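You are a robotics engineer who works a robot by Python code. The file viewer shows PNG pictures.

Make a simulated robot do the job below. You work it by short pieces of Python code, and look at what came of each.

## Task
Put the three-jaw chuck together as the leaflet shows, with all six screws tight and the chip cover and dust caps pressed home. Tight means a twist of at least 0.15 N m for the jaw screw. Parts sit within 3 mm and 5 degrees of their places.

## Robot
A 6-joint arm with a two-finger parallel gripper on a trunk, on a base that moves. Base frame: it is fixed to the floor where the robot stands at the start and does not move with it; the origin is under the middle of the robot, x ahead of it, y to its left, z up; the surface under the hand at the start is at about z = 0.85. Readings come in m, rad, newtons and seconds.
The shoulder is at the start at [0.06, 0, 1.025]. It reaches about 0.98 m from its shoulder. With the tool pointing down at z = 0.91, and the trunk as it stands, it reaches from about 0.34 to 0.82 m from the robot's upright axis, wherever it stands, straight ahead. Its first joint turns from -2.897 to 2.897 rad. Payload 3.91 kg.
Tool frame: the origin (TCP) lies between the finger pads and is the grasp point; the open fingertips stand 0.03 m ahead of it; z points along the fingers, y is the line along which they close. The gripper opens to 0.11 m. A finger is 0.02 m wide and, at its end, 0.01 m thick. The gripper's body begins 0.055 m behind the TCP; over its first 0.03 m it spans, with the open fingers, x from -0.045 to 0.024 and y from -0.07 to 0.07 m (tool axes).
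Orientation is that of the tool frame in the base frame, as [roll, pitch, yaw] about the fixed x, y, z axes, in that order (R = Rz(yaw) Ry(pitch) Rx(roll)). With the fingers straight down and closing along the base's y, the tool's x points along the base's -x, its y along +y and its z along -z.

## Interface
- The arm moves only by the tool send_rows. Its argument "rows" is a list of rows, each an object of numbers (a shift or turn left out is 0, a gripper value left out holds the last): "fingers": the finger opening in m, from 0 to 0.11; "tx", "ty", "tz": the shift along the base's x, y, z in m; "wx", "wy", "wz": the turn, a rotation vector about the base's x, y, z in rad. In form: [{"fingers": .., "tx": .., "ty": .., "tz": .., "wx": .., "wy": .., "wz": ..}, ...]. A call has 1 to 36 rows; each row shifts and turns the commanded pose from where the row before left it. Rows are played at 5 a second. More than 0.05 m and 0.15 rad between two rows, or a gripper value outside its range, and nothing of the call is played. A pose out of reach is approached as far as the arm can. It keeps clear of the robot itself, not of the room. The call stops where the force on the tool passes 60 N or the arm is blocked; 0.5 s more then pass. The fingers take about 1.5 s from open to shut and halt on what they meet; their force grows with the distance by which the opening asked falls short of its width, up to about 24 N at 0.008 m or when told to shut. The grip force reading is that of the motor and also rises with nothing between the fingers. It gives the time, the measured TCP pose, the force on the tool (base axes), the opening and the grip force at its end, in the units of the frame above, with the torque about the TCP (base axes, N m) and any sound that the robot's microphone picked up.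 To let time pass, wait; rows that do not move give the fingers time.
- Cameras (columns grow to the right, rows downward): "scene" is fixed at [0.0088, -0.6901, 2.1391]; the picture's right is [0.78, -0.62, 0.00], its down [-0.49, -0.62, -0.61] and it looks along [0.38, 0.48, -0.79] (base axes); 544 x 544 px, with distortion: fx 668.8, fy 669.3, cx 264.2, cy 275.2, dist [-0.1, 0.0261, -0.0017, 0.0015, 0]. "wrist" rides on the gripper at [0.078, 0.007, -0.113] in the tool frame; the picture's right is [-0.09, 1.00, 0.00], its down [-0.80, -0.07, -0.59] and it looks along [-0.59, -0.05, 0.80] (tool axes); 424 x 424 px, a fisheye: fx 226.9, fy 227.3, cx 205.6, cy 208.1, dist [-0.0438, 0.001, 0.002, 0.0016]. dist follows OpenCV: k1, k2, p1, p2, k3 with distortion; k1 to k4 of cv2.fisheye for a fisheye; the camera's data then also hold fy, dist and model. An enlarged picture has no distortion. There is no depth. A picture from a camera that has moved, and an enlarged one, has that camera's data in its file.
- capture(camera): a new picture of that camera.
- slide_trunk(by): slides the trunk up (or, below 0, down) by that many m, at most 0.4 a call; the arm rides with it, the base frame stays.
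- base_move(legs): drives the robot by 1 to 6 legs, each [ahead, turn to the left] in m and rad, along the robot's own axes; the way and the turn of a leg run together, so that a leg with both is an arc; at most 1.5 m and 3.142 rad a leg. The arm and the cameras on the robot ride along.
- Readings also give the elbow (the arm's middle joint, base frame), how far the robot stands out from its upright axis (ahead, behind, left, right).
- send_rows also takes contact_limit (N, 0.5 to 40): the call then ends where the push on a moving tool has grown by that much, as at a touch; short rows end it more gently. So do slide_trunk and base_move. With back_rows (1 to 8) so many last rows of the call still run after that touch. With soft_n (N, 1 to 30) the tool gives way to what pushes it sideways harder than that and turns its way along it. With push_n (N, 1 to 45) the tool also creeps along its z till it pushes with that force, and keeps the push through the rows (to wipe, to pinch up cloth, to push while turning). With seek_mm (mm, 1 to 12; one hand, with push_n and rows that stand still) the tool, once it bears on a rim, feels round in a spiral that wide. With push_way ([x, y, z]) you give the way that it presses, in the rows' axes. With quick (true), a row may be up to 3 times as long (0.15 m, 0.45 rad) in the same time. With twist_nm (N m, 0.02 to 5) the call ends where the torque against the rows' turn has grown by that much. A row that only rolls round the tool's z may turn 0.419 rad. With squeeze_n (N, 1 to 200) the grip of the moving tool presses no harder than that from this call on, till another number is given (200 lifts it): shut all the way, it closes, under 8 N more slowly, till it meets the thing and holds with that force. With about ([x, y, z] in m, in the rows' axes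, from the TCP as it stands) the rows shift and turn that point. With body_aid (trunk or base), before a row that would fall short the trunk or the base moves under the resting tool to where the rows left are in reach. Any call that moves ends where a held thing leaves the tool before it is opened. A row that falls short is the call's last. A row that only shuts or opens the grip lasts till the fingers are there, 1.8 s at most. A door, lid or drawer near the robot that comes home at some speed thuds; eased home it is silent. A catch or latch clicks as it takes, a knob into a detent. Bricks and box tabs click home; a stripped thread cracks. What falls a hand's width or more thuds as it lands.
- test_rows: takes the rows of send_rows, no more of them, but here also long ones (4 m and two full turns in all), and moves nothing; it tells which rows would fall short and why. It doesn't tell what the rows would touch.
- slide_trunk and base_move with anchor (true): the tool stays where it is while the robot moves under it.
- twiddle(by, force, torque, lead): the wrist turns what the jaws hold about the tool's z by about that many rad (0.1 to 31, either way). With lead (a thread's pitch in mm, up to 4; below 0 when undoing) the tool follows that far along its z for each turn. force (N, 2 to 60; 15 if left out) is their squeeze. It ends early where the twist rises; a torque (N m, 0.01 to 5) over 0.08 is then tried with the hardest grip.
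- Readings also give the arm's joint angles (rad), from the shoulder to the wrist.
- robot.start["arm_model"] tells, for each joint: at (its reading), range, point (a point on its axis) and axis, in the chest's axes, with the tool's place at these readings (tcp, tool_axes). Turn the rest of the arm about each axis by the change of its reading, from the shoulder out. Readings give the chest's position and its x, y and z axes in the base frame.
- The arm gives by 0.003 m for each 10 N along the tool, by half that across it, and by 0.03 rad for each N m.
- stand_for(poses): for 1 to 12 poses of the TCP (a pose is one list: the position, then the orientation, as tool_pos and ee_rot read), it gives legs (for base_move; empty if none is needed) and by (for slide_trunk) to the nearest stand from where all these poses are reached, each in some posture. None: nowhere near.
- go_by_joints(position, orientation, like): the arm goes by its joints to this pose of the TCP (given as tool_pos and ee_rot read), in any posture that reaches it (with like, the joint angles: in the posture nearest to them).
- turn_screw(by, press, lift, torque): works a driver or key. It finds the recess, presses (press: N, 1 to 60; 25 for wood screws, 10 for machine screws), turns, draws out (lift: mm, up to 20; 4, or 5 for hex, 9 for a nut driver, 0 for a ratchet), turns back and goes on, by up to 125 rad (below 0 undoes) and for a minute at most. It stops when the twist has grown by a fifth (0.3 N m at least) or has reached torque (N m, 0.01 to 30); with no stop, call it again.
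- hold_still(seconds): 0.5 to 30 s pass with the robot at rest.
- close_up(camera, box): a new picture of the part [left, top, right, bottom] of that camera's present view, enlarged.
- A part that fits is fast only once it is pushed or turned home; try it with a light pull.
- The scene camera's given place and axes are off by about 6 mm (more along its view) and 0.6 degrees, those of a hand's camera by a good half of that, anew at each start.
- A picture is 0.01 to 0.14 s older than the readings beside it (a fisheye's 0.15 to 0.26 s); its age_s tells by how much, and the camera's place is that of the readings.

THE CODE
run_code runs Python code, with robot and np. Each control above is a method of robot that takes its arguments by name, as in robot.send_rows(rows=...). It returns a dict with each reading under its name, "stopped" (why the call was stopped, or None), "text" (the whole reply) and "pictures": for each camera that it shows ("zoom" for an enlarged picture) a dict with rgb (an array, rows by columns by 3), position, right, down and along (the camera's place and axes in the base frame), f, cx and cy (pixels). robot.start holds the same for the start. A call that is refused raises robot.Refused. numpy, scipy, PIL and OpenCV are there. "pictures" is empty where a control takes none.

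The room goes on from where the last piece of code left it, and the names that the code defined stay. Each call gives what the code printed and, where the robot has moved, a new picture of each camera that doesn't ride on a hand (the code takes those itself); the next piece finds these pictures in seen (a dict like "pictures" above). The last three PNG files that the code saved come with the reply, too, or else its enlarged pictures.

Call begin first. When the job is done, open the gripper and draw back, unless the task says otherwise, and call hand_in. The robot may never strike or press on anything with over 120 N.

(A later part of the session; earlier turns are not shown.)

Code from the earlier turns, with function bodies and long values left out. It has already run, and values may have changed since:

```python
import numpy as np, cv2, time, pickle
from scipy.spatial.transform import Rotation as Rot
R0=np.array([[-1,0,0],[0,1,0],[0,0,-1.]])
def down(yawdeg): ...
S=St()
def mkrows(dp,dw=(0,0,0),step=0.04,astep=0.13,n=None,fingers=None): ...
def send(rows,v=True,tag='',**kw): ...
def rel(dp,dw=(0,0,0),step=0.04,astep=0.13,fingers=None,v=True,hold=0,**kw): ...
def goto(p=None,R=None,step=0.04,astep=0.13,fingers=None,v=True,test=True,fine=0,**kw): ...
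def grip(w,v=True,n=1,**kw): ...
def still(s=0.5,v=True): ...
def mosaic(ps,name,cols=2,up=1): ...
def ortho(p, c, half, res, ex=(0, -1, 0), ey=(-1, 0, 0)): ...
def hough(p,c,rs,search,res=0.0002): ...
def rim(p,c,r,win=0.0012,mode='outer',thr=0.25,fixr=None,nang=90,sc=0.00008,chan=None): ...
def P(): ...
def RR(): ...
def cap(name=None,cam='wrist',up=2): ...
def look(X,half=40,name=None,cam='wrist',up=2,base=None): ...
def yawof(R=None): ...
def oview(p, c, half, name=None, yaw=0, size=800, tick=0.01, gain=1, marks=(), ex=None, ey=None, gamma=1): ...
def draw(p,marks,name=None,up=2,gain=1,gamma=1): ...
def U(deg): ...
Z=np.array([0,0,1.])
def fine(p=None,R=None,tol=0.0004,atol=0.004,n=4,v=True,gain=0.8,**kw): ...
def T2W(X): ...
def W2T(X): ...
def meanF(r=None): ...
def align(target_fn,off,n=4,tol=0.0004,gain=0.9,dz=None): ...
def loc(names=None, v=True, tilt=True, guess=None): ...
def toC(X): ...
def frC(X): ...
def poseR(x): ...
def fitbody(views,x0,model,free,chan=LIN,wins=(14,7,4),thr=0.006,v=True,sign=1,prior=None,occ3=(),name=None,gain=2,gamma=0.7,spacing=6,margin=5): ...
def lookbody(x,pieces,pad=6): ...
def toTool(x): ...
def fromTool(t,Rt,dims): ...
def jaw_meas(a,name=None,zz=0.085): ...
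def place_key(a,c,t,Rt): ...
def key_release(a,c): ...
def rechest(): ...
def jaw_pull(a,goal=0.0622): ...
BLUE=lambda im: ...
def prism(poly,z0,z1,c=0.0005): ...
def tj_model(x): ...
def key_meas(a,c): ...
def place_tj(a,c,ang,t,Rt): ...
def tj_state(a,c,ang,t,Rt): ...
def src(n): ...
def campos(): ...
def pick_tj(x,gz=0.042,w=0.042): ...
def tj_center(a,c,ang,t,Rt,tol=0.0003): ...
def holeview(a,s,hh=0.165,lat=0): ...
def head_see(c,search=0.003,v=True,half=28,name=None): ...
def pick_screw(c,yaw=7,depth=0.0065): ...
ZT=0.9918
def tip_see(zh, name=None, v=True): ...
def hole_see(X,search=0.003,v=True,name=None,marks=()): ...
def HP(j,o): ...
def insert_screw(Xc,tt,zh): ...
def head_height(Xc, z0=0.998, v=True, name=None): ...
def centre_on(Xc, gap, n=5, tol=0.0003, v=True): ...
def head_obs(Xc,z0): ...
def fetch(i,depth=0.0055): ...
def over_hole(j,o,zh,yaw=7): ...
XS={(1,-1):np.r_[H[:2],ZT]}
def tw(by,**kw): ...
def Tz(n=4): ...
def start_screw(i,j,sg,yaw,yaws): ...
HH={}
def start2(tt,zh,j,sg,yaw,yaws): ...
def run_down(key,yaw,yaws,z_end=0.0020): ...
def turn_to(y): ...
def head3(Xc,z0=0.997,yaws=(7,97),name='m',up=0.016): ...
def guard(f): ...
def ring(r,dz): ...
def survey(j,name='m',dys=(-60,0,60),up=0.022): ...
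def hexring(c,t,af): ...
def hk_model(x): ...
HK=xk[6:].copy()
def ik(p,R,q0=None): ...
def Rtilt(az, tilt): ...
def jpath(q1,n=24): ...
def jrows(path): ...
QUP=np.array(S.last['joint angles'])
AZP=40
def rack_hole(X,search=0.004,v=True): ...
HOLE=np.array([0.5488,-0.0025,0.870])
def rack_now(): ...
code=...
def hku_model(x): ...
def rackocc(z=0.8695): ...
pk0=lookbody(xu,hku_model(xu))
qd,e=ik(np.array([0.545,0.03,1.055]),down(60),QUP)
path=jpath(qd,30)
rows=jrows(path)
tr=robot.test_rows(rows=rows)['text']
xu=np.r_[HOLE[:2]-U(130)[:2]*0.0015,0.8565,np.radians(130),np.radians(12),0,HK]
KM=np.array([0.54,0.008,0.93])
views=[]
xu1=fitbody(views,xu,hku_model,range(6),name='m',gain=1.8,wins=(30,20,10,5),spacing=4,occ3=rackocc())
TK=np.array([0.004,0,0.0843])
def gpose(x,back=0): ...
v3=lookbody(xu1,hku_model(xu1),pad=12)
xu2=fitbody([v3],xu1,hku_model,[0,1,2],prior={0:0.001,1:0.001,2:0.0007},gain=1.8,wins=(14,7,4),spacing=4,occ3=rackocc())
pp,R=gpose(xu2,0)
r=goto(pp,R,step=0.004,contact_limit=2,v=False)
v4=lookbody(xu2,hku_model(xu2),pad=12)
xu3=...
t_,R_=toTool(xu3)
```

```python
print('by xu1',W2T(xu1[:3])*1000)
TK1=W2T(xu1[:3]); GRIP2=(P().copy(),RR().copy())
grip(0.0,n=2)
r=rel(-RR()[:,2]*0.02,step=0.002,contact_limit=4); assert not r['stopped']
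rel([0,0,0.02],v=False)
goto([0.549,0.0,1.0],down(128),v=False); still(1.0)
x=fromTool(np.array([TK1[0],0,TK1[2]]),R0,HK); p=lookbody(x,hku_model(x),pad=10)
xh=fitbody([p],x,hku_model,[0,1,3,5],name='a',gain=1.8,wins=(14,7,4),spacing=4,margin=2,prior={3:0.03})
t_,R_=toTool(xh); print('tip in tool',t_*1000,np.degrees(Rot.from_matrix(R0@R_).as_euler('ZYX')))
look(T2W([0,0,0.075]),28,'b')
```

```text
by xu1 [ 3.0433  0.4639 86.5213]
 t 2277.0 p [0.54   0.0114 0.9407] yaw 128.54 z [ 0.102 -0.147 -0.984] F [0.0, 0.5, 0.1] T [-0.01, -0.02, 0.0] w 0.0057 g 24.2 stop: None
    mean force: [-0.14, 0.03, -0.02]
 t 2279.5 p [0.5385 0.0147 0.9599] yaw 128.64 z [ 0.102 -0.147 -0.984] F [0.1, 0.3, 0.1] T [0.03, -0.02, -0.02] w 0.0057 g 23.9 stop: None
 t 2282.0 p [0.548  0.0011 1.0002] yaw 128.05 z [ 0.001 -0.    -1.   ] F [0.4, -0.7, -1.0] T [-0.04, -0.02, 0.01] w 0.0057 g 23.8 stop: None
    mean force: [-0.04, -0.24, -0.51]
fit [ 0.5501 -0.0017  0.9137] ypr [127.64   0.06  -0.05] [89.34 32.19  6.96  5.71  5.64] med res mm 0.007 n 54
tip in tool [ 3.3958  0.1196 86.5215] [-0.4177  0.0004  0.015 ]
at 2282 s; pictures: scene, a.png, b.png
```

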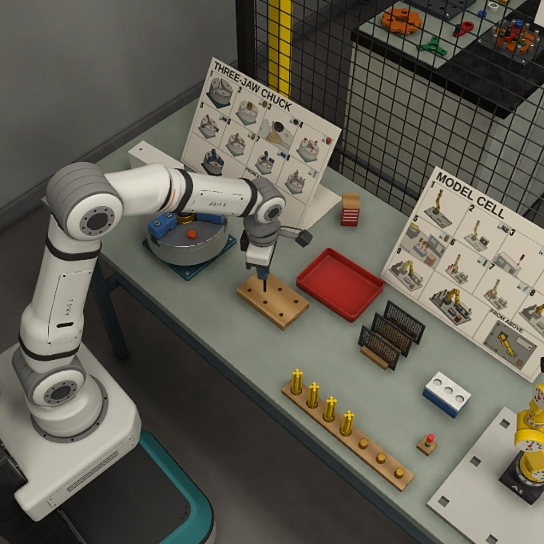

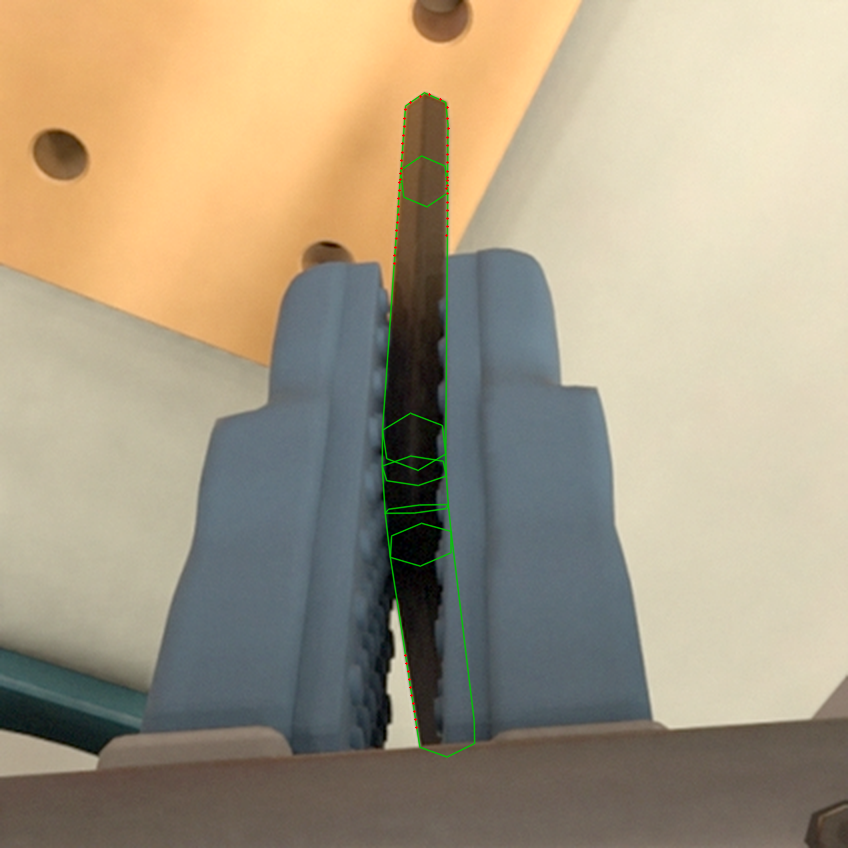

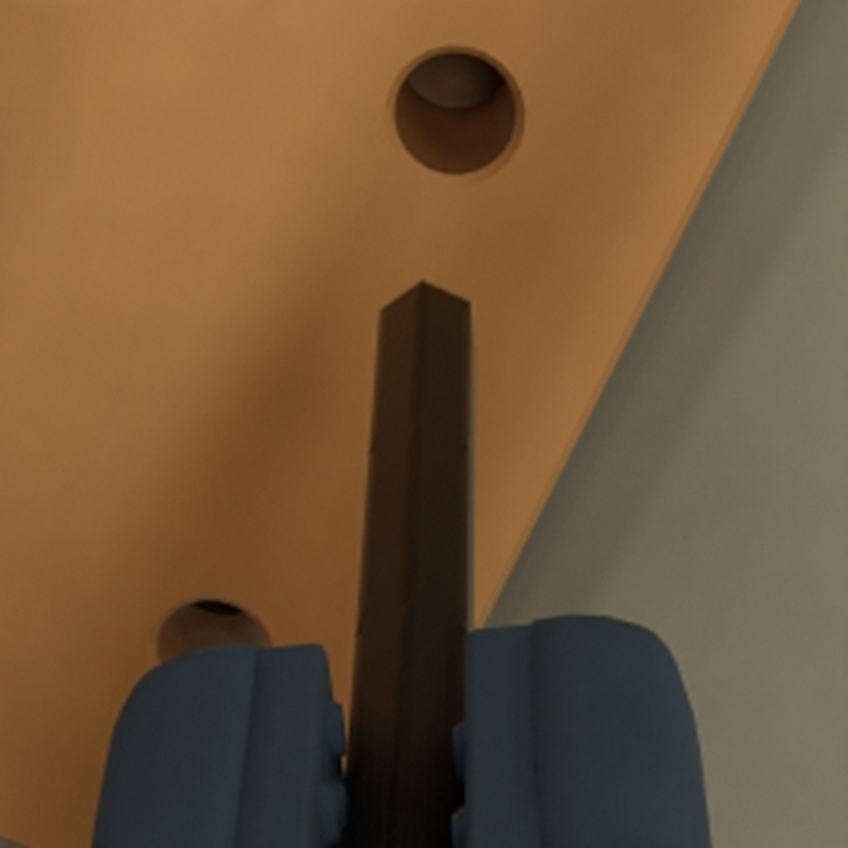

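```python
code='''
def hexpts(c,th,af=0.0061):
    return np.array([c+af/np.sqrt(3)*U(th+k) for k in range(0,361,60)])
def socket_see(key,name=None,v=True,search=0.004):
    loc(v=False); X=frC(np.r_[XS[key][:2],ZT+HH[key]]); p=look(X,28)
    b=hough(p,X,[0.0037],search,res=0.0001)
    cc,r,q=rim(p,b[1],0.0037,win=0.0004,mode='max')
    res=0.00005; c2=cc-Z*0.0004
    o=ortho(p,c2,0.005,res,(1,0,0),(0,1,0)); L=cv2.GaussianBlur(np.log(o.mean(2)+15).astype(np.float32),(0,0),1.5)
    gx=cv2.Sobel(L,cv2.CV_32F,1,0)/8; gy=cv2.Sobel(L,cv2.CV_32F,0,1)/8; n=o.shape[0]//2
    ths=np.arange(0,60,0.5); sc=[]
    for th in ths:
        s=0
        for k in range(6):
            nn=U(th+30+60*k)[:2]; tt=np.array([-nn[1],nn[0]]); best=0
            for ap in(0.00295,0.00305,0.00315,0.00325):
                Q=(ap*nn+np.linspace(-0.0013,0.0013,27)[:,None]*tt)/res+n
                mx=Q[:,0][None].astype(np.float32); my=Q[:,1][None].astype(np.float32)
                a_=cv2.remap(gx,mx,my,cv2.INTER_LINEAR)[0]; b_=cv2.remap(gy,mx,my,cv2.INTER_LINEAR)[0]
                gn=np.abs(a_*nn[0]+b_*nn[1]); gt=np.abs(a_*tt[0]+b_*tt[1])
                best=max(best,np.mean(np.sqrt(np.maximum(gn-2.5*gt,0))))
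            s+=best
        sc.append(s)
    sc=np.array(sc); sm=np.convolve(np.r_[sc[-6:],sc,sc[:6]],np.ones(13)/13,'valid'); th=ths[sm.argmax()]
    im=oview(p,c2,0.009,name,yaw=yawof()+180,gain=1.8,gamma=0.7,tick=0.002,size=500,marks=[hexpts(c2,th,0.0072)])
    if v: print('  socket',key,toC(cc),'moved',((toC(cc)-XS[key])[:2]*1000).round(2),'r %.2f q %.2f hex %.1f contrast %.2f n %d'%(r*1000,q,th,sm.max()/sm.min(),S.nobs))
    return toC(cc),th,q,im
def keypose(X,yaw): 
    R=down(yaw); return X-R@TK,R
'''
exec(code); open('lib10.py','a').write(code)
TK=np.array([0.0034,0.00012,0.0865])
HH[(1,1)]=0.0017; HH[(1,-1)]=0.002; print(HH,XS)
key=(1,1)
goto([0.549,0.0,1.12],down(128),v=False)
pp,R=keypose(np.r_[XS[key][:2],ZT+0.022],100)
goto(np.r_[pp[:2],1.12],R,v=False); goto(pp,R,v=False); still(1.0,v=False)
Xk,th,q,im=socket_see(key,'a'); cap('w')
```

```text
{(2, -1): np.float64(0.0021878588061491344), (2, 1): np.float64(0.0021280207803273665), (0, -1): np.float64(0.002219755590316952), (0, 1): np.float64(0.0021185026491186143), (1, 1): 0.0017, (1, -1): 0.002} {(1, -1): array([0.5487, 0.232 , 0.9918]), (1, 1): array([0.571 , 0.2022, 0.9918]), (2, -1): array([0.5403, 0.3076, 0.9918]), (2, 1): array([0.5534, 0.3401, 0.9918]), (0, -1): array([0.4762, 0.2596, 0.9918]), (0, 1): array([0.4404, 0.2555, 0.9918])}
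  socket (1, 1) [0.5706 0.2028 0.9935] moved [-0.4   0.64] r 3.50 q 0.64 hex 35.0 contrast 3.06 n 3
at 2286 s; pictures: scene, a.png, w.png
```

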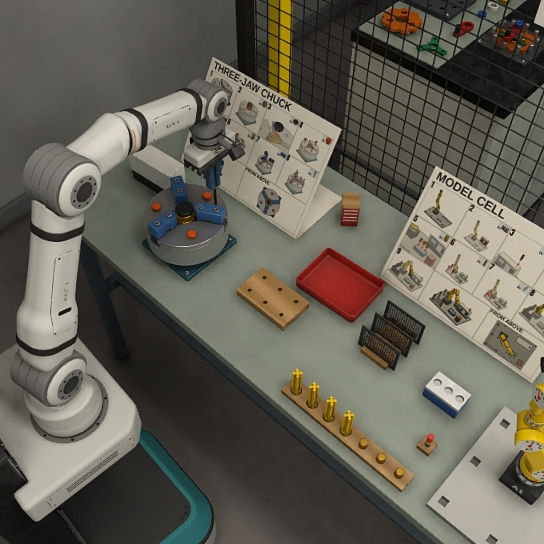

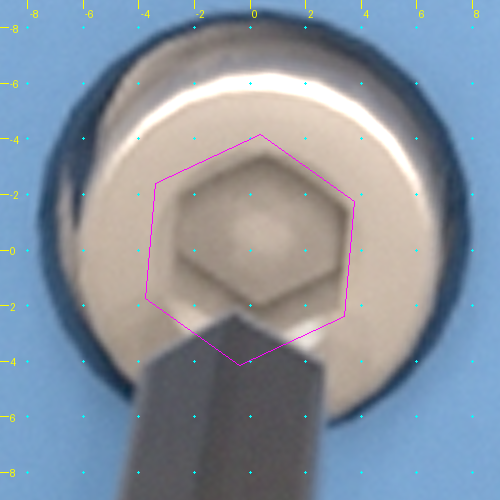

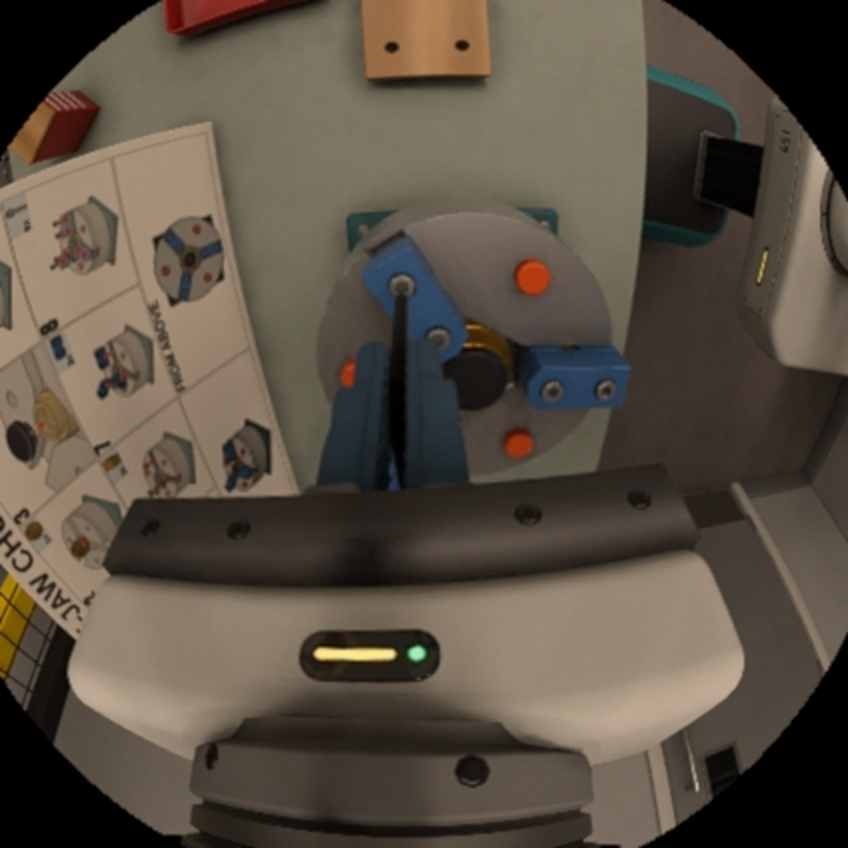

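```python
code='''
def key_hover(key,yaw,back=0.008,hh=0.014):
    pp,R=keypose(np.r_[XS[key][:2],ZT+hh]+U(yaw)*back,yaw)
    if P()[2]<pp[2]-0.003: goto(np.r_[P()[:2],pp[2]],None,v=False)
    turn_to(yaw); goto(pp,R,v=False); still(1.0,v=False)
def key_depth(key):
    loc(v=False); k=toC(T2W(TK))-np.r_[XS[key][:2],ZT+HH[key]]; return k
def key_in(key,ypref,name='m'):
    key_hover(key,ypref)
    X,th,q,i1=socket_see(key); assert q>0.5
    XS[key]=np.r_[X[:2],ZT]
    yaw=th+0.4+60*round((ypref-th)/60)
    key_hover(key,yaw,hh=0.010)
    X,th2,q,i2=socket_see(key); assert q>0.5
    XS[key]=np.r_[X[:2],ZT]
    yaw=th2+0.4+60*round((yaw-th2)/60)
    def tg():
        loc(v=False); return frC(X)
    d=tg()-T2W(TK)+Z*0.003
    rel(d,Rot.from_matrix(down(yaw)@RR().T).as_rotvec(),step=0.004,contact_limit=3,hold=2,v=False)
    d,gap=align(tg,TK,tol=0.0003,n=4)
    print('  yaw err %.2f'%((yawof()-yaw+180)%360-180))
    for i in range(10):
        k=key_depth(key); corr=-k*0.5; corr[2]=0
        if k[2]<-0.001 or np.linalg.norm(corr)<0.0001: corr*=0
        r=rel(corr+np.array([0,0,-0.0011]),v=False,hold=3); F=meanF(r)
        k=key_depth(key); print('   tip rel socket',(k*1000).round(2),'F',F)
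        if F[2]>1.5: break
    p=look(T2W(TK),28); i3=oview(p,frC(X),0.009,None,yaw=yawof()+180,gain=1.8,gamma=0.7,tick=0.002,size=500)
    mosaic([i1,i2,i3],name,cols=3)
    return k
'''
exec(code); open('lib10.py','a').write(code)
k=key_in((1,1),30)
```

```text
socket (1, 1) [0.5703 0.2029 0.9935] moved [-0.68  0.77] r 3.79 q 0.87 hex 36.0 contrast 6.14 n 3
  socket (1, 1) [0.5703 0.203  0.9935] moved [0.01 0.06] r 3.78 q 0.87 hex 36.0 contrast 8.13 n 3
  align d mm [-0.32 -0.5   0.  ] gap 3.1
  align d mm [0.28 0.28 0.  ] gap 2.8
  align d mm [0.19 0.29 0.  ] gap 3.3
  align d mm [0.11 0.26 0.  ] gap 3.6
  yaw err -0.25
   tip rel socket [0.63 0.54 2.94] F [-0.13  0.    0.81]
   tip rel socket [0.21 0.07 2.79] F [0.72 0.76 2.94]
at 2297 s; pictures: scene, m.png
```

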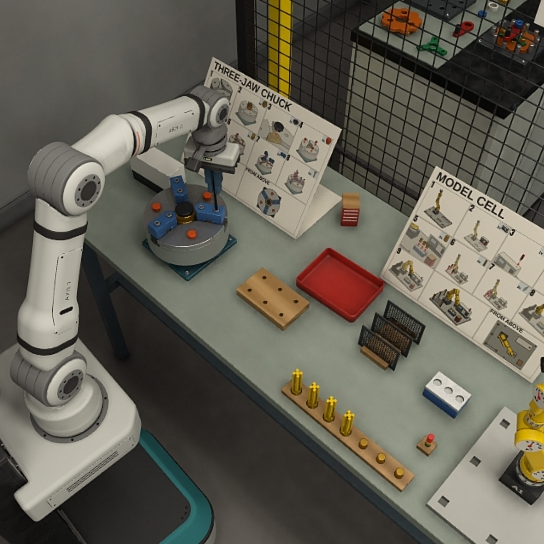

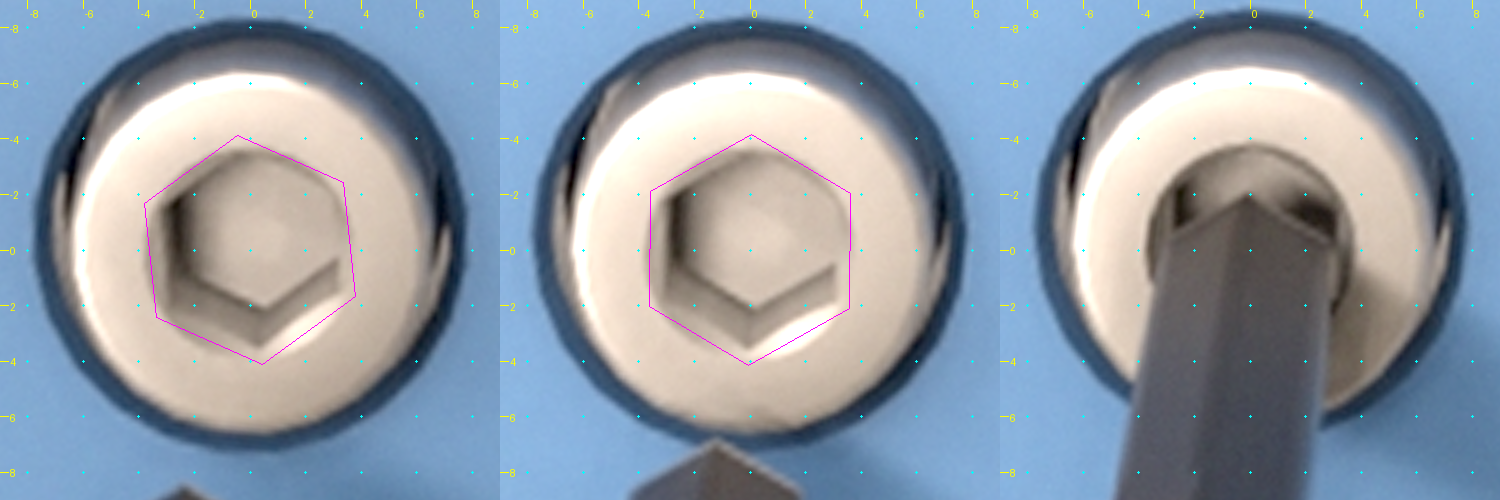

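```python
ray_=TK-S.he[:3]; TK=TK+ray_/ray_[2]*0.0019; print(TK)
for kk in HH: HH[kk]+=0.001
rel([0,0,0.008],v=False)
k=key_in((1,1),36)
```

```text
[0.0027 0.     0.0884]
  socket (1, 1) [0.57   0.2027 0.9945] moved [-0.33 -0.26] r 3.76 q 0.84 hex 36.0 contrast 8.48 n 3
  socket (1, 1) [0.5699 0.2028 0.9945] moved [-0.05  0.08] r 3.76 q 0.83 hex 36.0 contrast 7.33 n 3
  align d mm [-0.13 -0.01  0.  ] gap 1.6
  yaw err 0.27
   tip rel socket [0.57 0.1  1.36] F [ 0.07  0.03 -0.52]
   tip rel socket [ 0.06 -0.68 -0.03] F [-0.14  0.36 -0.44]
   tip rel socket [-0.23 -0.06 -1.25] F [ 0.38 -0.16 -0.37]
   tip rel socket [-0.02  0.04 -2.72] F [ 0.26  0.01 -0.06]
   tip rel socket [-0.2   0.14 -2.87] F [ 1.02 -0.83  0.39]
   tip rel socket [-0.11  0.22 -4.34] F [-0.3  -1.21  0.27]
   tip rel socket [ 0.15  0.36 -4.84] F [-0.4  -0.17  1.9 ]
at 2309 s; pictures: scene, m.png
```

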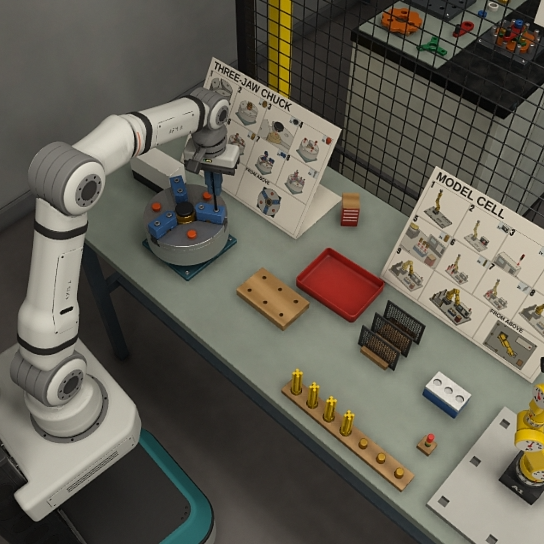

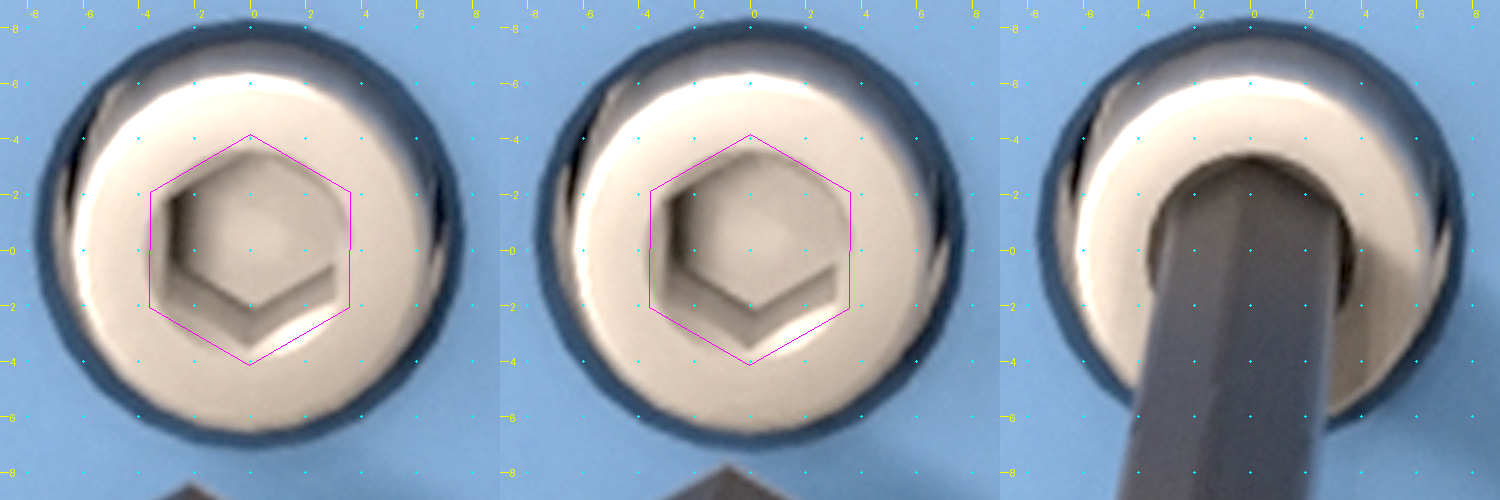

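```python
code='''
def kturn(da,astep=0.05,hold=1,**kw):
    ab=RR()@np.array([TK[0],TK[1],0.0])
    return send(mkrows([0,0,0],[0,0,-da],astep=astep)+[{} for _ in range(hold)],v=False,about=[float(u) for u in ab],**kw)
'''
exec(code); open('lib10.py','a').write(code)
T0=Tz(4); print('T0',T0); y0=yawof()
for i in range(14):
    r=kturn(0.05)
    T=Tz(2); print('turned %.1f T %.3f'%(y0-yawof(),T),meanF(),S.last['gripper_width'],P(),r['stopped'])
    if T>0.28 or r['stopped'] or S.last['gripper_width']>0.0072: break
p=look(T2W([0,0,0.05]),40); draw(p,[],'b',gain=1.8,gamma=0.7)
```

```text
T0 0.0025
turned 2.5 T 0.020 [ 0.12 -0.3   0.75] 0.0057 [0.5726 0.2056 1.0773] None
turned 5.4 T 0.020 [-0.27 -1.24  0.53] 0.0057 [0.5728 0.2056 1.0779] None
turned 8.2 T 0.105 [-0.53 -1.32  0.31] 0.0057 [0.5727 0.205  1.0778] None
turned 10.9 T 0.200 [ 2.16 -1.61  0.65] 0.0059 [0.5728 0.2058 1.0781] None
turned 13.5 T 0.275 [ 2.16 -2.18  0.48] 0.006 [0.573  0.2046 1.0777] None
turned 16.6 T 0.305 [ 2.02 -2.33  0.99] 0.006 [0.573  0.2052 1.0781] None
at 2320 s; pictures: scene, b.png
```

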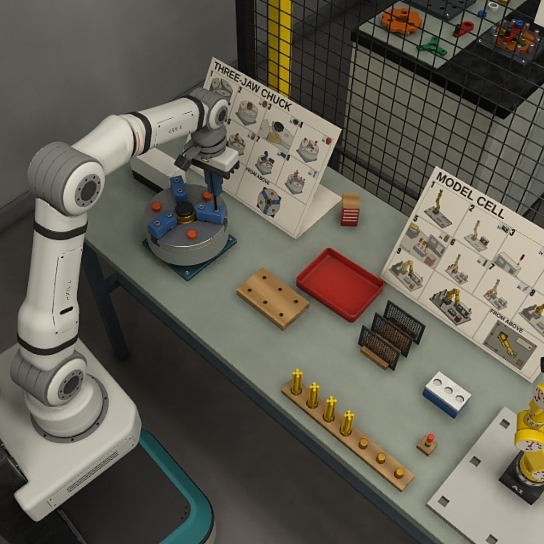

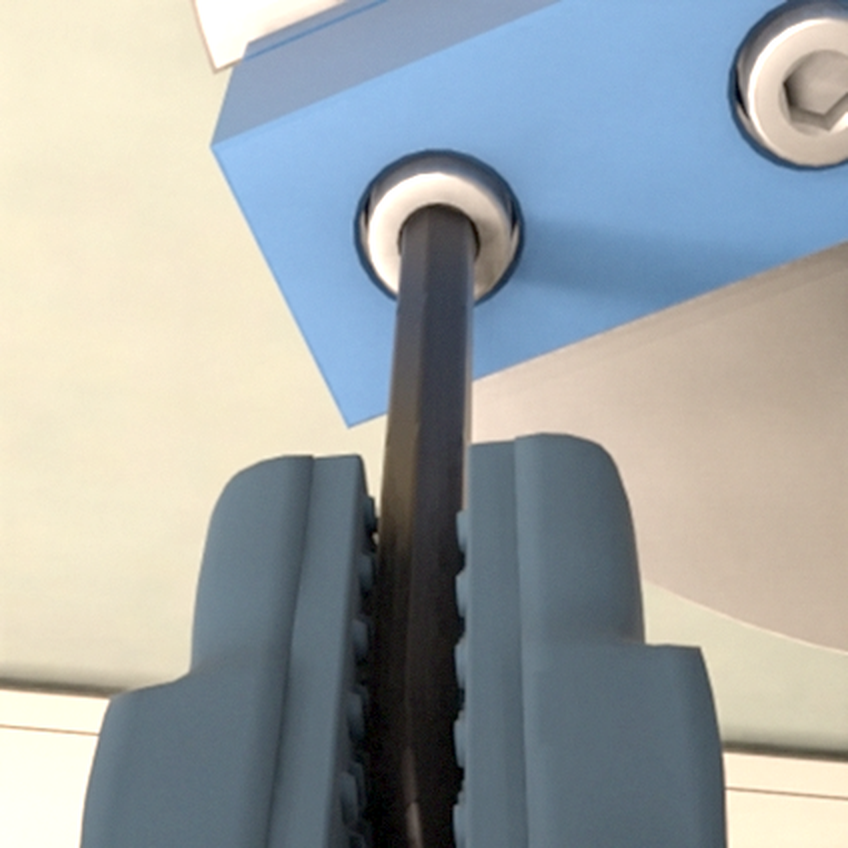

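```python
for i in range(4):
    r=kturn(0.04)
    T=Tz(3); print('turned %.1f T %.3f'%(y0-yawof(),T),meanF(),S.last['gripper_width'],P(),r['stopped'])
    if T>0.38 or r['stopped'] or S.last['gripper_width']>0.0070: break
code='''
def key_out():
    for i in range(8):
        r=kturn(-0.04); T=Tz(2)
        if T<0.05: break
    kturn(-0.03); print('  unwound to yaw %.1f T %.3f'%(yawof(),Tz(2)),meanF())
    r=rel([0,0,0.012],step=0.002,contact_limit=5,v=False); assert not r['stopped']
    still(v=False)
    x=fromTool(TK,R0,HK+np.array([0.002,0,0,0,0])); p=lookbody(x,[hku_model(x)[0]],pad=10)
    x=fitbody([p],x,lambda x:hku_model(x)[:2],[0,1],wins=(10,5,4),spacing=3,margin=2,sign=0,v=False,name='b')
    t_=W2T(x[:3]); print('  tip in tool',(t_*1000).round(2),'res %.3f n %d'%(S.fitres,S.fitn),'w',S.last['gripper_width'])
    return t_
'''
exec(code); open('lib10.py','a').write(code)
t_=key_out()
key_hover((1,1),30); X,th,q,im=socket_see((1,1),'a')
```

```text
turned 18.9 T 0.283 [ 2.06 -2.15  0.64] 0.006 [0.573  0.2046 1.0776] None
turned 21.3 T 0.283 [ 1.66 -2.27  0.79] 0.0061 [0.5726 0.2049 1.0774] None
turned 23.4 T 0.310 [ 0.21 -0.67  0.37] 0.0061 [0.5727 0.2051 1.0776] None
turned 25.6 T 0.323 [ 1.81 -2.05  0.43] 0.0061 [0.5727 0.2047 1.0781] None
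  unwound to yaw 16.4 T 0.010 [ 0.02 -0.09  2.76]
  tip in tool [ 3.09 -0.03 88.4 ] res 0.033 n 133 w 0.0055
  socket (1, 1) [0.5698 0.2029 0.9945] moved [-0.14  0.13] r 3.76 q 0.87 hex 21.5 contrast 7.38 n 3
at 2338 s; pictures: scene, b.png, a.png
```

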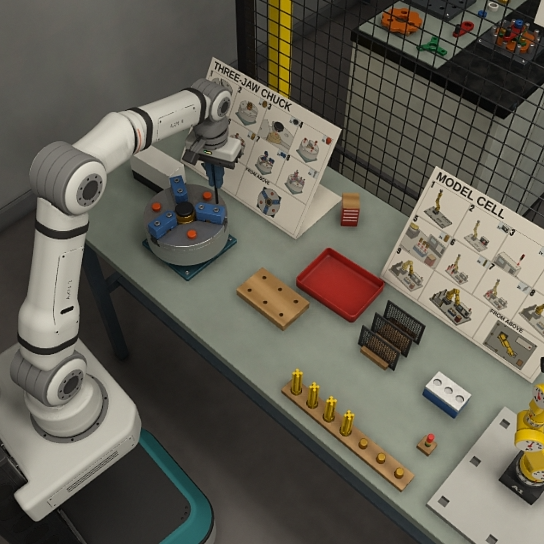

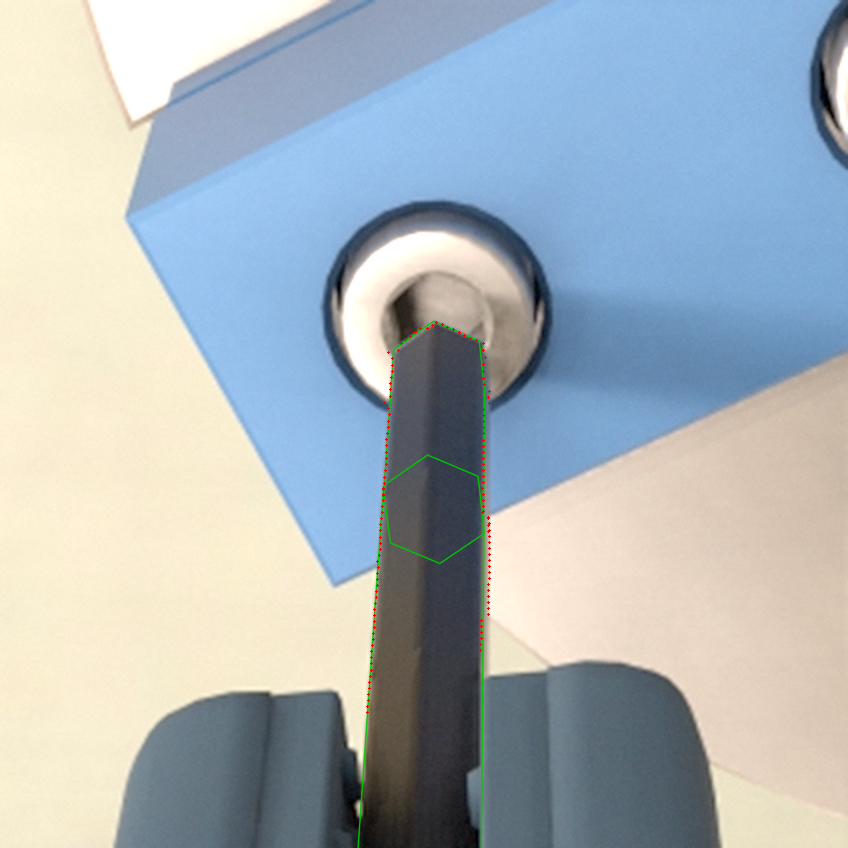

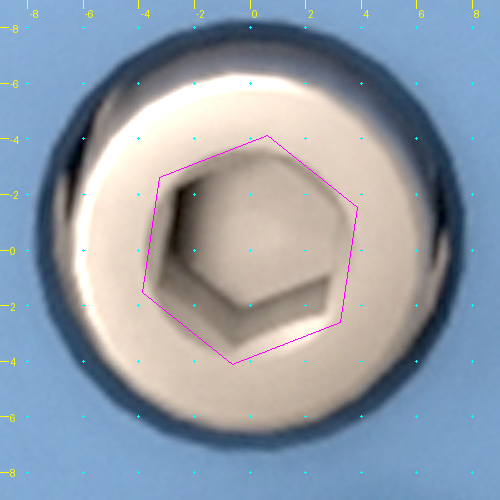

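```python
code='''
LOG={}
def tighten(key,Tgoal=0.33,maxturn=170):
    y=yawof(); turned=0; log=[]; T=0
    while turned<maxturn and S.last['joint angles'][6]<2.8:
        r=kturn(0.15 if 0.0<=turned and T<0.13 and turned>10 else 0.06,astep=0.05)
        T=Tz(2); y2=yawof(); turned+=(y-y2+180)%360-180; y=y2; F=meanF(); w=S.last['gripper_width']
        log.append((round(turned,1),round(T,3)))
        print('   turned %.1f T %.3f'%(turned,T),F,w,r['stopped'] or '')
        if r['stopped'] or w>0.0070: break
        if T>Tgoal:
            T=Tz(4); print('   held %.3f'%T)
            if T>Tgoal-0.02: break
        # give way to side and axial forces
        c=np.zeros(3)
        if np.linalg.norm(F[:2])>3.5: c[:2]=F[:2]*0.00015
        if F[2]<0.2: c[2]=-0.0003
        if F[2]>4: c[2]=0.0003
        if c.any(): rel(c,v=False)
    LOG.setdefault(key,[]).append(log)
    print('  depth',(key_depth(key)*1000).round(2))
    return T
'''
exec(code); open('lib10.py','a').write(code)
XS[(1,1)]=np.r_[X[:2],ZT]; TK[0]=0.0029
key=(1,-1); k=key_in(key,45); assert k[2]<-0.003
T=tighten(key)
```

```text
socket (1, -1) [0.5491 0.2325 0.9948] moved [0.4 0.5] r 3.78 q 0.78 hex 31.0 contrast 8.73 n 3
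  socket (1, -1) [0.5481 0.2321 0.9948] moved [-0.99 -0.44] r 3.75 q 0.86 hex 30.5 contrast 6.71 n 3
  align d mm [-0.16 -0.55  0.  ] gap 3.0
  align d mm [ 1.25 -0.4   0.  ] gap 3.7
  align d mm [0.6 1.  0. ] gap -0.0
  align d mm [-1.34 -0.45  0.  ] gap 3.5
  yaw err -0.01
   tip rel socket [0.69 1.17 2.87] F [-0.29  0.07 -0.02]
   tip rel socket [-0.5  -0.07 -1.69] F [ 0.14 -0.02 -0.3 ]
   tip rel socket [-0.03 -0.18 -0.17] F [-0.09 -0.05 -0.59]
   tip rel socket [-0.82 -0.75 -3.53] F [ 0.12 -0.18 -0.28]
   tip rel socket [-0.56 -0.63 -4.14] F [ 0.37  0.1  -0.17]
   tip rel socket [-0.72 -0.8  -5.74] F [0.26 0.81 0.03]
   tip rel socket [ 0.1  -0.26 -3.59] F [-0.15  0.17 -0.14]
   tip rel socket [ 0.33 -0.22 -4.  ] F [-0.25 -0.23 -0.28]
   tip rel socket [-0.53 -0.69 -8.57] F [-0.71 -0.16  0.43]
   tip rel socket [ 0.31 -0.13 -5.41] F [-0.52  0.13  2.38]
   turned 3.5 T 0.020 [-0.21 -0.05  2.77] 0.0055 
   turned 6.9 T 0.035 [0.02 0.14 4.83] 0.0055 
   turned 10.3 T 0.035 [ 0.06 -0.88  2.94] 0.0055 
   turned 18.6 T 0.060 [ 0.03 -0.13  3.09] 0.0055 
   turned 27.3 T 0.095 [ 0.06 -0.66  4.77] 0.0055 
   turned 35.8 T 0.120 [-0.61 -0.65  2.85] 0.0055 
   turned 44.4 T 0.175 [-1.42  0.93  2.87] 0.0055 
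   turned 47.8 T 0.185 [0.02 0.04 4.84] 0.0055 
   turned 51.1 T 0.125 [-0.17 -0.61  3.08] 0.0055 
   turned 59.6 T 0.235 [ 0.52 -2.46  2.94] 0.0055 
   turned 63.1 T 0.225 [-1.08 -1.37  2.63] 0.0055 
   turned 66.5 T 0.245 [ 0.14 -0.49  2.97] 0.0055 
   turned 70.0 T 0.225 [-0.35 -0.08  3.58] 0.0056 
   turned 73.4 T 0.290 [ 0.34 -0.62  3.31] 0.0056 
   turned 77.0 T 0.275 [-0.03 -0.39  3.57] 0.006 
   turned 80.1 T 0.295 [0.38 0.1  3.2 ] 0.0061 
   turned 83.6 T 0.355 [-0.14 -0.34  3.19] 0.0061 
   held 0.323
  depth [ 0.21 -0.2  -5.49]
at 2387 s; pictures: scene, m.png
```

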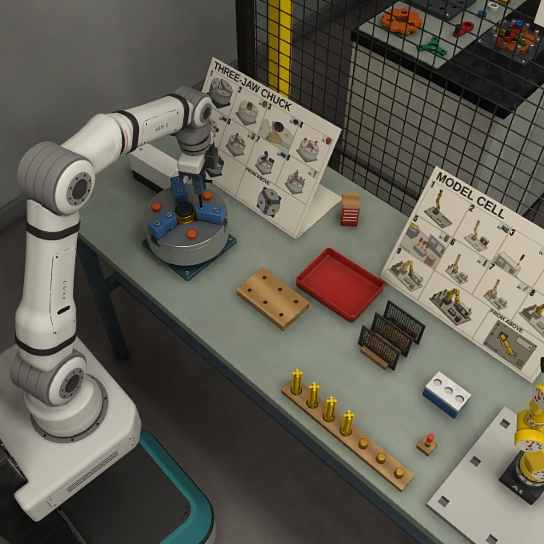

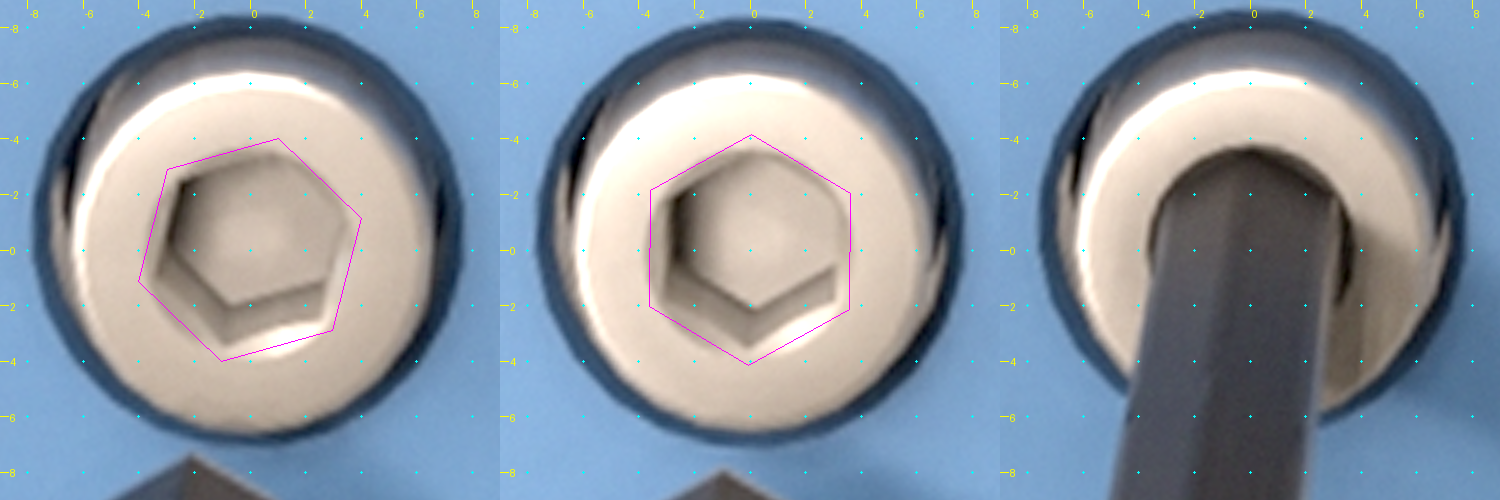

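```python
t_=key_out(); TK[:2]=t_[:2]
key=(2,-1); k=key_in(key,75); assert k[2]<-0.003
T=tighten(key)
```

```text
unwound to yaw -47.0 T 0.010 [-0.07 -0.4   3.  ]
  tip in tool [ 3.24  0.16 88.4 ] res 0.104 n 136 w 0.0055
  socket (2, -1) [0.5402 0.3073 0.995 ] moved [-0.14 -0.34] r 3.54 q 0.72 hex 6.5 contrast 3.79 n 3
  socket (2, -1) [0.54   0.3074 0.995 ] moved [-0.17  0.09] r 3.56 q 0.66 hex 6.0 contrast 4.25 n 3
  align d mm [-0.52  0.01  0.  ] gap 2.7
  align d mm [ 0.29 -0.05  0.  ] gap 2.2
  yaw err 0.12
   tip rel socket [-0.05 -0.62  2.24] F [-0.14 -0.04 -0.11]
   tip rel socket [-0.09 -0.15  0.6 ] F [-0.06  0.52 -0.02]
   tip rel socket [-0.04 -0.11 -0.71] F [-0.16 -0.21 -0.38]
   tip rel socket [ 0.12 -0.12 -2.15] F [-0.21 -0.25 -0.01]
   tip rel socket [-0.1  -0.44 -3.44] F [0.41 0.85 0.04]
   tip rel socket [ 0.04 -0.41 -3.82] F [-0.34  0.15 -0.2 ]
   tip rel socket [-0.09 -0.48 -5.39] F [ 0.4   0.54 -0.26]
   tip rel socket [-0.05 -0.44 -5.46] F [-0.3  -0.22  2.52]
   turned 3.2 T -0.005 [ 1.28 -1.17  0.53] 0.0055 
   turned 6.7 T 0.025 [ 0.48 -0.64  2.94] 0.0055 
   turned 10.2 T 0.045 [-0.16 -0.69  0.38] 0.0055 
   turned 18.7 T 0.045 [1.03 1.77 0.24] 0.0055 
   turned 27.4 T 0.065 [-0.49  0.09  0.22] 0.0055 
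   turned 36.0 T 0.145 [-0.3  -0.07  0.42] 0.0055 
   turned 39.6 T 0.130 [-0.18 -0.38  0.78] 0.0055 
   turned 43.0 T 0.140 [-0.74 -0.11  0.19] 0.0055 
   turned 46.5 T 0.165 [-0.21  0.09  3.26] 0.0055 
   turned 49.8 T 0.170 [-0.12 -0.03  0.41] 0.0055 
   turned 53.3 T 0.185 [-0.77 -0.93  0.5 ] 0.0055 
   turned 56.6 T 0.200 [-1.07 -0.52  0.48] 0.0055 
   turned 60.0 T 0.200 [-0.46 -0.4   2.82] 0.0055 
   turned 63.6 T 0.225 [-1.12 -0.55  0.58] 0.0055 
   turned 66.8 T 0.215 [-1.08  0.24  0.07] 0.0055 
   turned 70.4 T 0.235 [-0.45 -0.16  2.46] 0.0055 
   turned 73.7 T 0.245 [-0.03  0.16  3.37] 0.0056 
   turned 77.1 T 0.290 [-0.45  0.32  3.05] 0.0056 
   turned 80.7 T 0.310 [-0.36  0.22  1.13] 0.0058 
   turned 84.3 T 0.275 [-0.92  0.78  2.86] 0.0058 
   turned 87.6 T 0.300 [-0.5   0.77  3.01] 0.0059 
   turned 90.8 T 0.315 [-0.22  0.65  2.91] 0.0063 
   turned 94.1 T 0.300 [-0.18  0.81  2.98] 0.0063 
   turned 97.8 T 0.315 [-0.35  0.73  3.24] 0.0063 
   turned 101.4 T 0.315 [-0.11  0.06  3.87] 0.0063 
   turned 104.9 T 0.300 [-0.04  0.09  0.71] 0.0067 
   turned 108.2 T 0.355 [0.24 0.63 3.31] 0.0074 
  depth [-0.82  0.6  -5.81]
at 2459 s; pictures: scene, b.png, m.png
```

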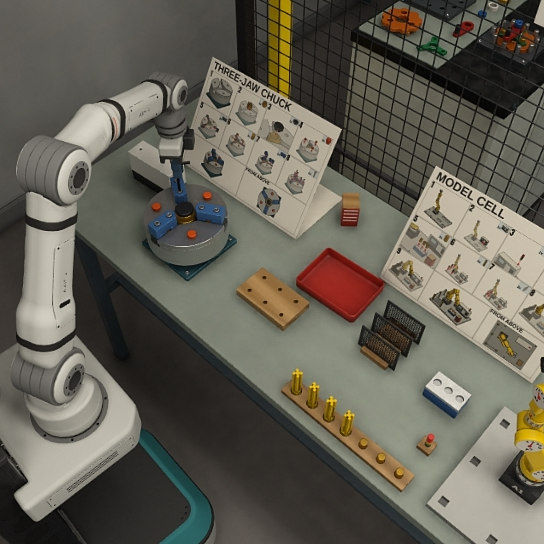

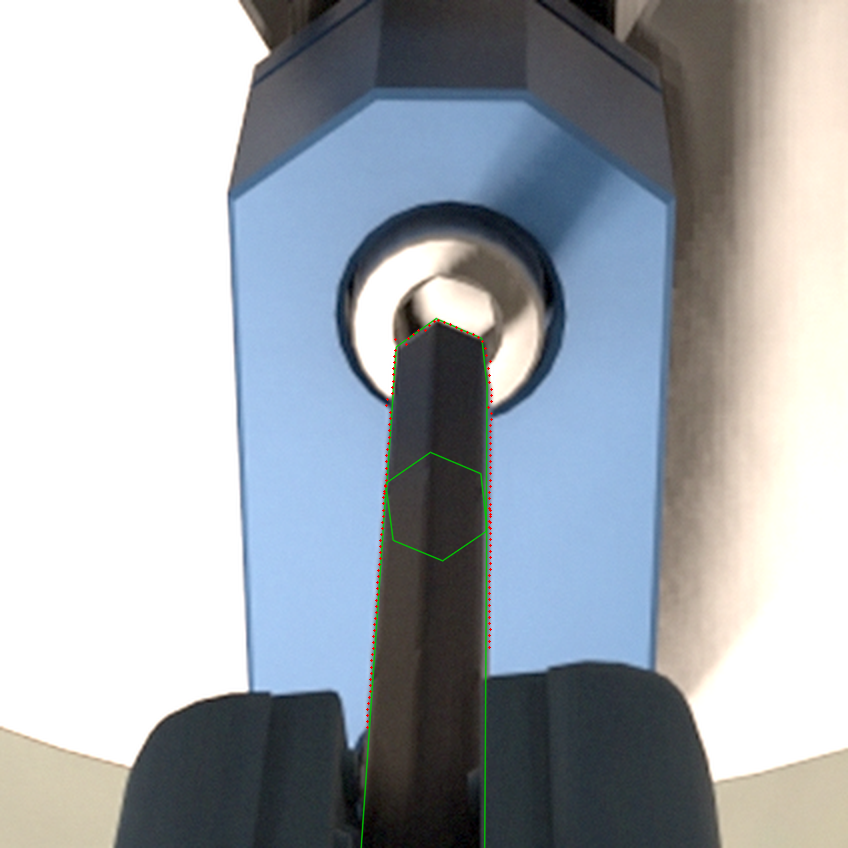

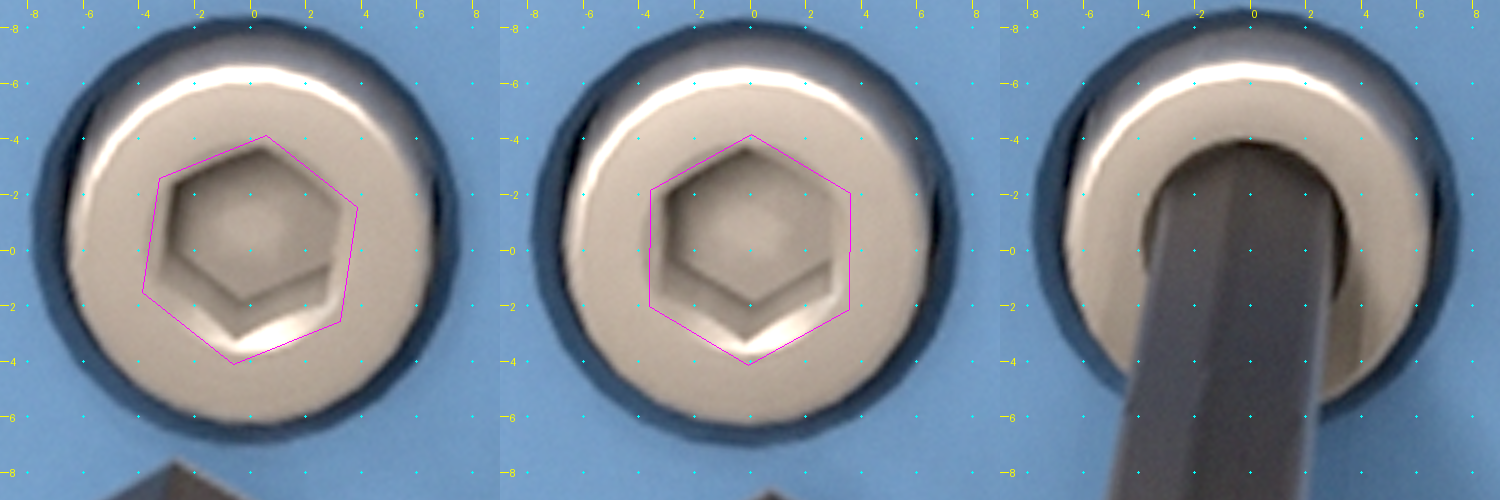

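```python
for i in range(6):
    if S.last['gripper_width']<0.006: break
    kturn(-0.04); print(Tz(2),S.last['gripper_width'])
t_=key_out(); TK[:2]=t_[:2]
key=(2,1); k=key_in(key,75); assert k[2]<-0.003
T=tighten(key,0.28)
```

```text
0.31 0.007
0.28500000000000003 0.0062
0.21000000000000002 0.0061
0.11 0.0056
  unwound to yaw -29.3 T -0.005 [-1.04  0.85  2.89]
  tip in tool [ 3.02  0.09 88.4 ] res 0.081 n 135 w 0.0056
  socket (2, 1) [0.5532 0.3402 0.9949] moved [-0.22  0.08] r 3.50 q 0.70 hex 47.5 contrast 3.85 n 2
  socket (2, 1) [0.5539 0.3409 0.9949] moved [0.68 0.69] r 3.71 q 0.74 hex 47.5 contrast 10.14 n 2
  align d mm [ 0.06 -0.3   0.  ] gap 3.0
  align d mm [-0.16 -0.41  0.  ] gap 3.1
  align d mm [-0.52  1.08  0.  ] gap 2.7
  align d mm [0.14 0.26 0.  ] gap 2.1
  yaw err -0.09
   tip rel socket [ 0.03 -0.19  2.  ] F [ 0.12 -0.15  0.16]
   tip rel socket [ 0.18 -0.11  0.63] F [-0.06 -0.29 -0.46]
   tip rel socket [-0.45  0.53 -0.72] F [-0.26 -0.35  0.  ]
   tip rel socket [-0.06 -0.12 -1.8 ] F [ 0.49 -1.55  1.23]
   tip rel socket [-0.3   0.07 -2.69] F [ 0.3  -1.02 -0.13]
   tip rel socket [-0.08  0.04 -4.04] F [-0.19 -0.57 -0.22]
   tip rel socket [-0.28  0.07 -4.33] F [ 0.74 -1.16  0.2 ]
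   tip rel socket [-0.6   0.28 -4.99] F [ 1.1  -1.38  0.7 ]
   tip rel socket [-0.44  0.39 -5.73] F [-0.65 -1.84  2.29]
   turned 3.2 T 0.005 [ 1.43 -1.6   2.34] 0.0056 
   turned 6.6 T 0.080 [ 0.23 -1.05  2.84] 0.0056 
   turned 10.2 T 0.070 [ 1.55 -1.4   2.93] 0.0056 
   turned 18.4 T 0.055 [ 0.42 -0.65  2.72] 0.0056 
   turned 27.1 T 0.160 [ 0.23 -0.62  2.82] 0.0056 
   turned 30.5 T 0.130 [ 1.4  -1.32  3.1 ] 0.0056 
   turned 34.0 T 0.170 [ 0.35 -0.26  2.85] 0.0056 
   turned 37.3 T 0.210 [ 0.38 -0.57  2.69] 0.0056 
   turned 40.8 T 0.195 [-0.47 -0.03  3.1 ] 0.0056 
   turned 44.0 T 0.215 [-0.64  0.09  3.21] 0.0056 
   turned 47.4 T 0.240 [ 1.89 -1.26  3.14] 0.0056 
   turned 50.6 T 0.260 [ 1.44 -1.84  3.06] 0.0056 
   turned 54.4 T 0.250 [ 0.74 -0.44  3.22] 0.0057 
   turned 57.6 T 0.290 [-0.09 -0.1   3.21] 0.0057 
   held 0.268
  depth [-0.56  0.46 -5.76]
at 2516 s; pictures: scene, b.png, m.png
```

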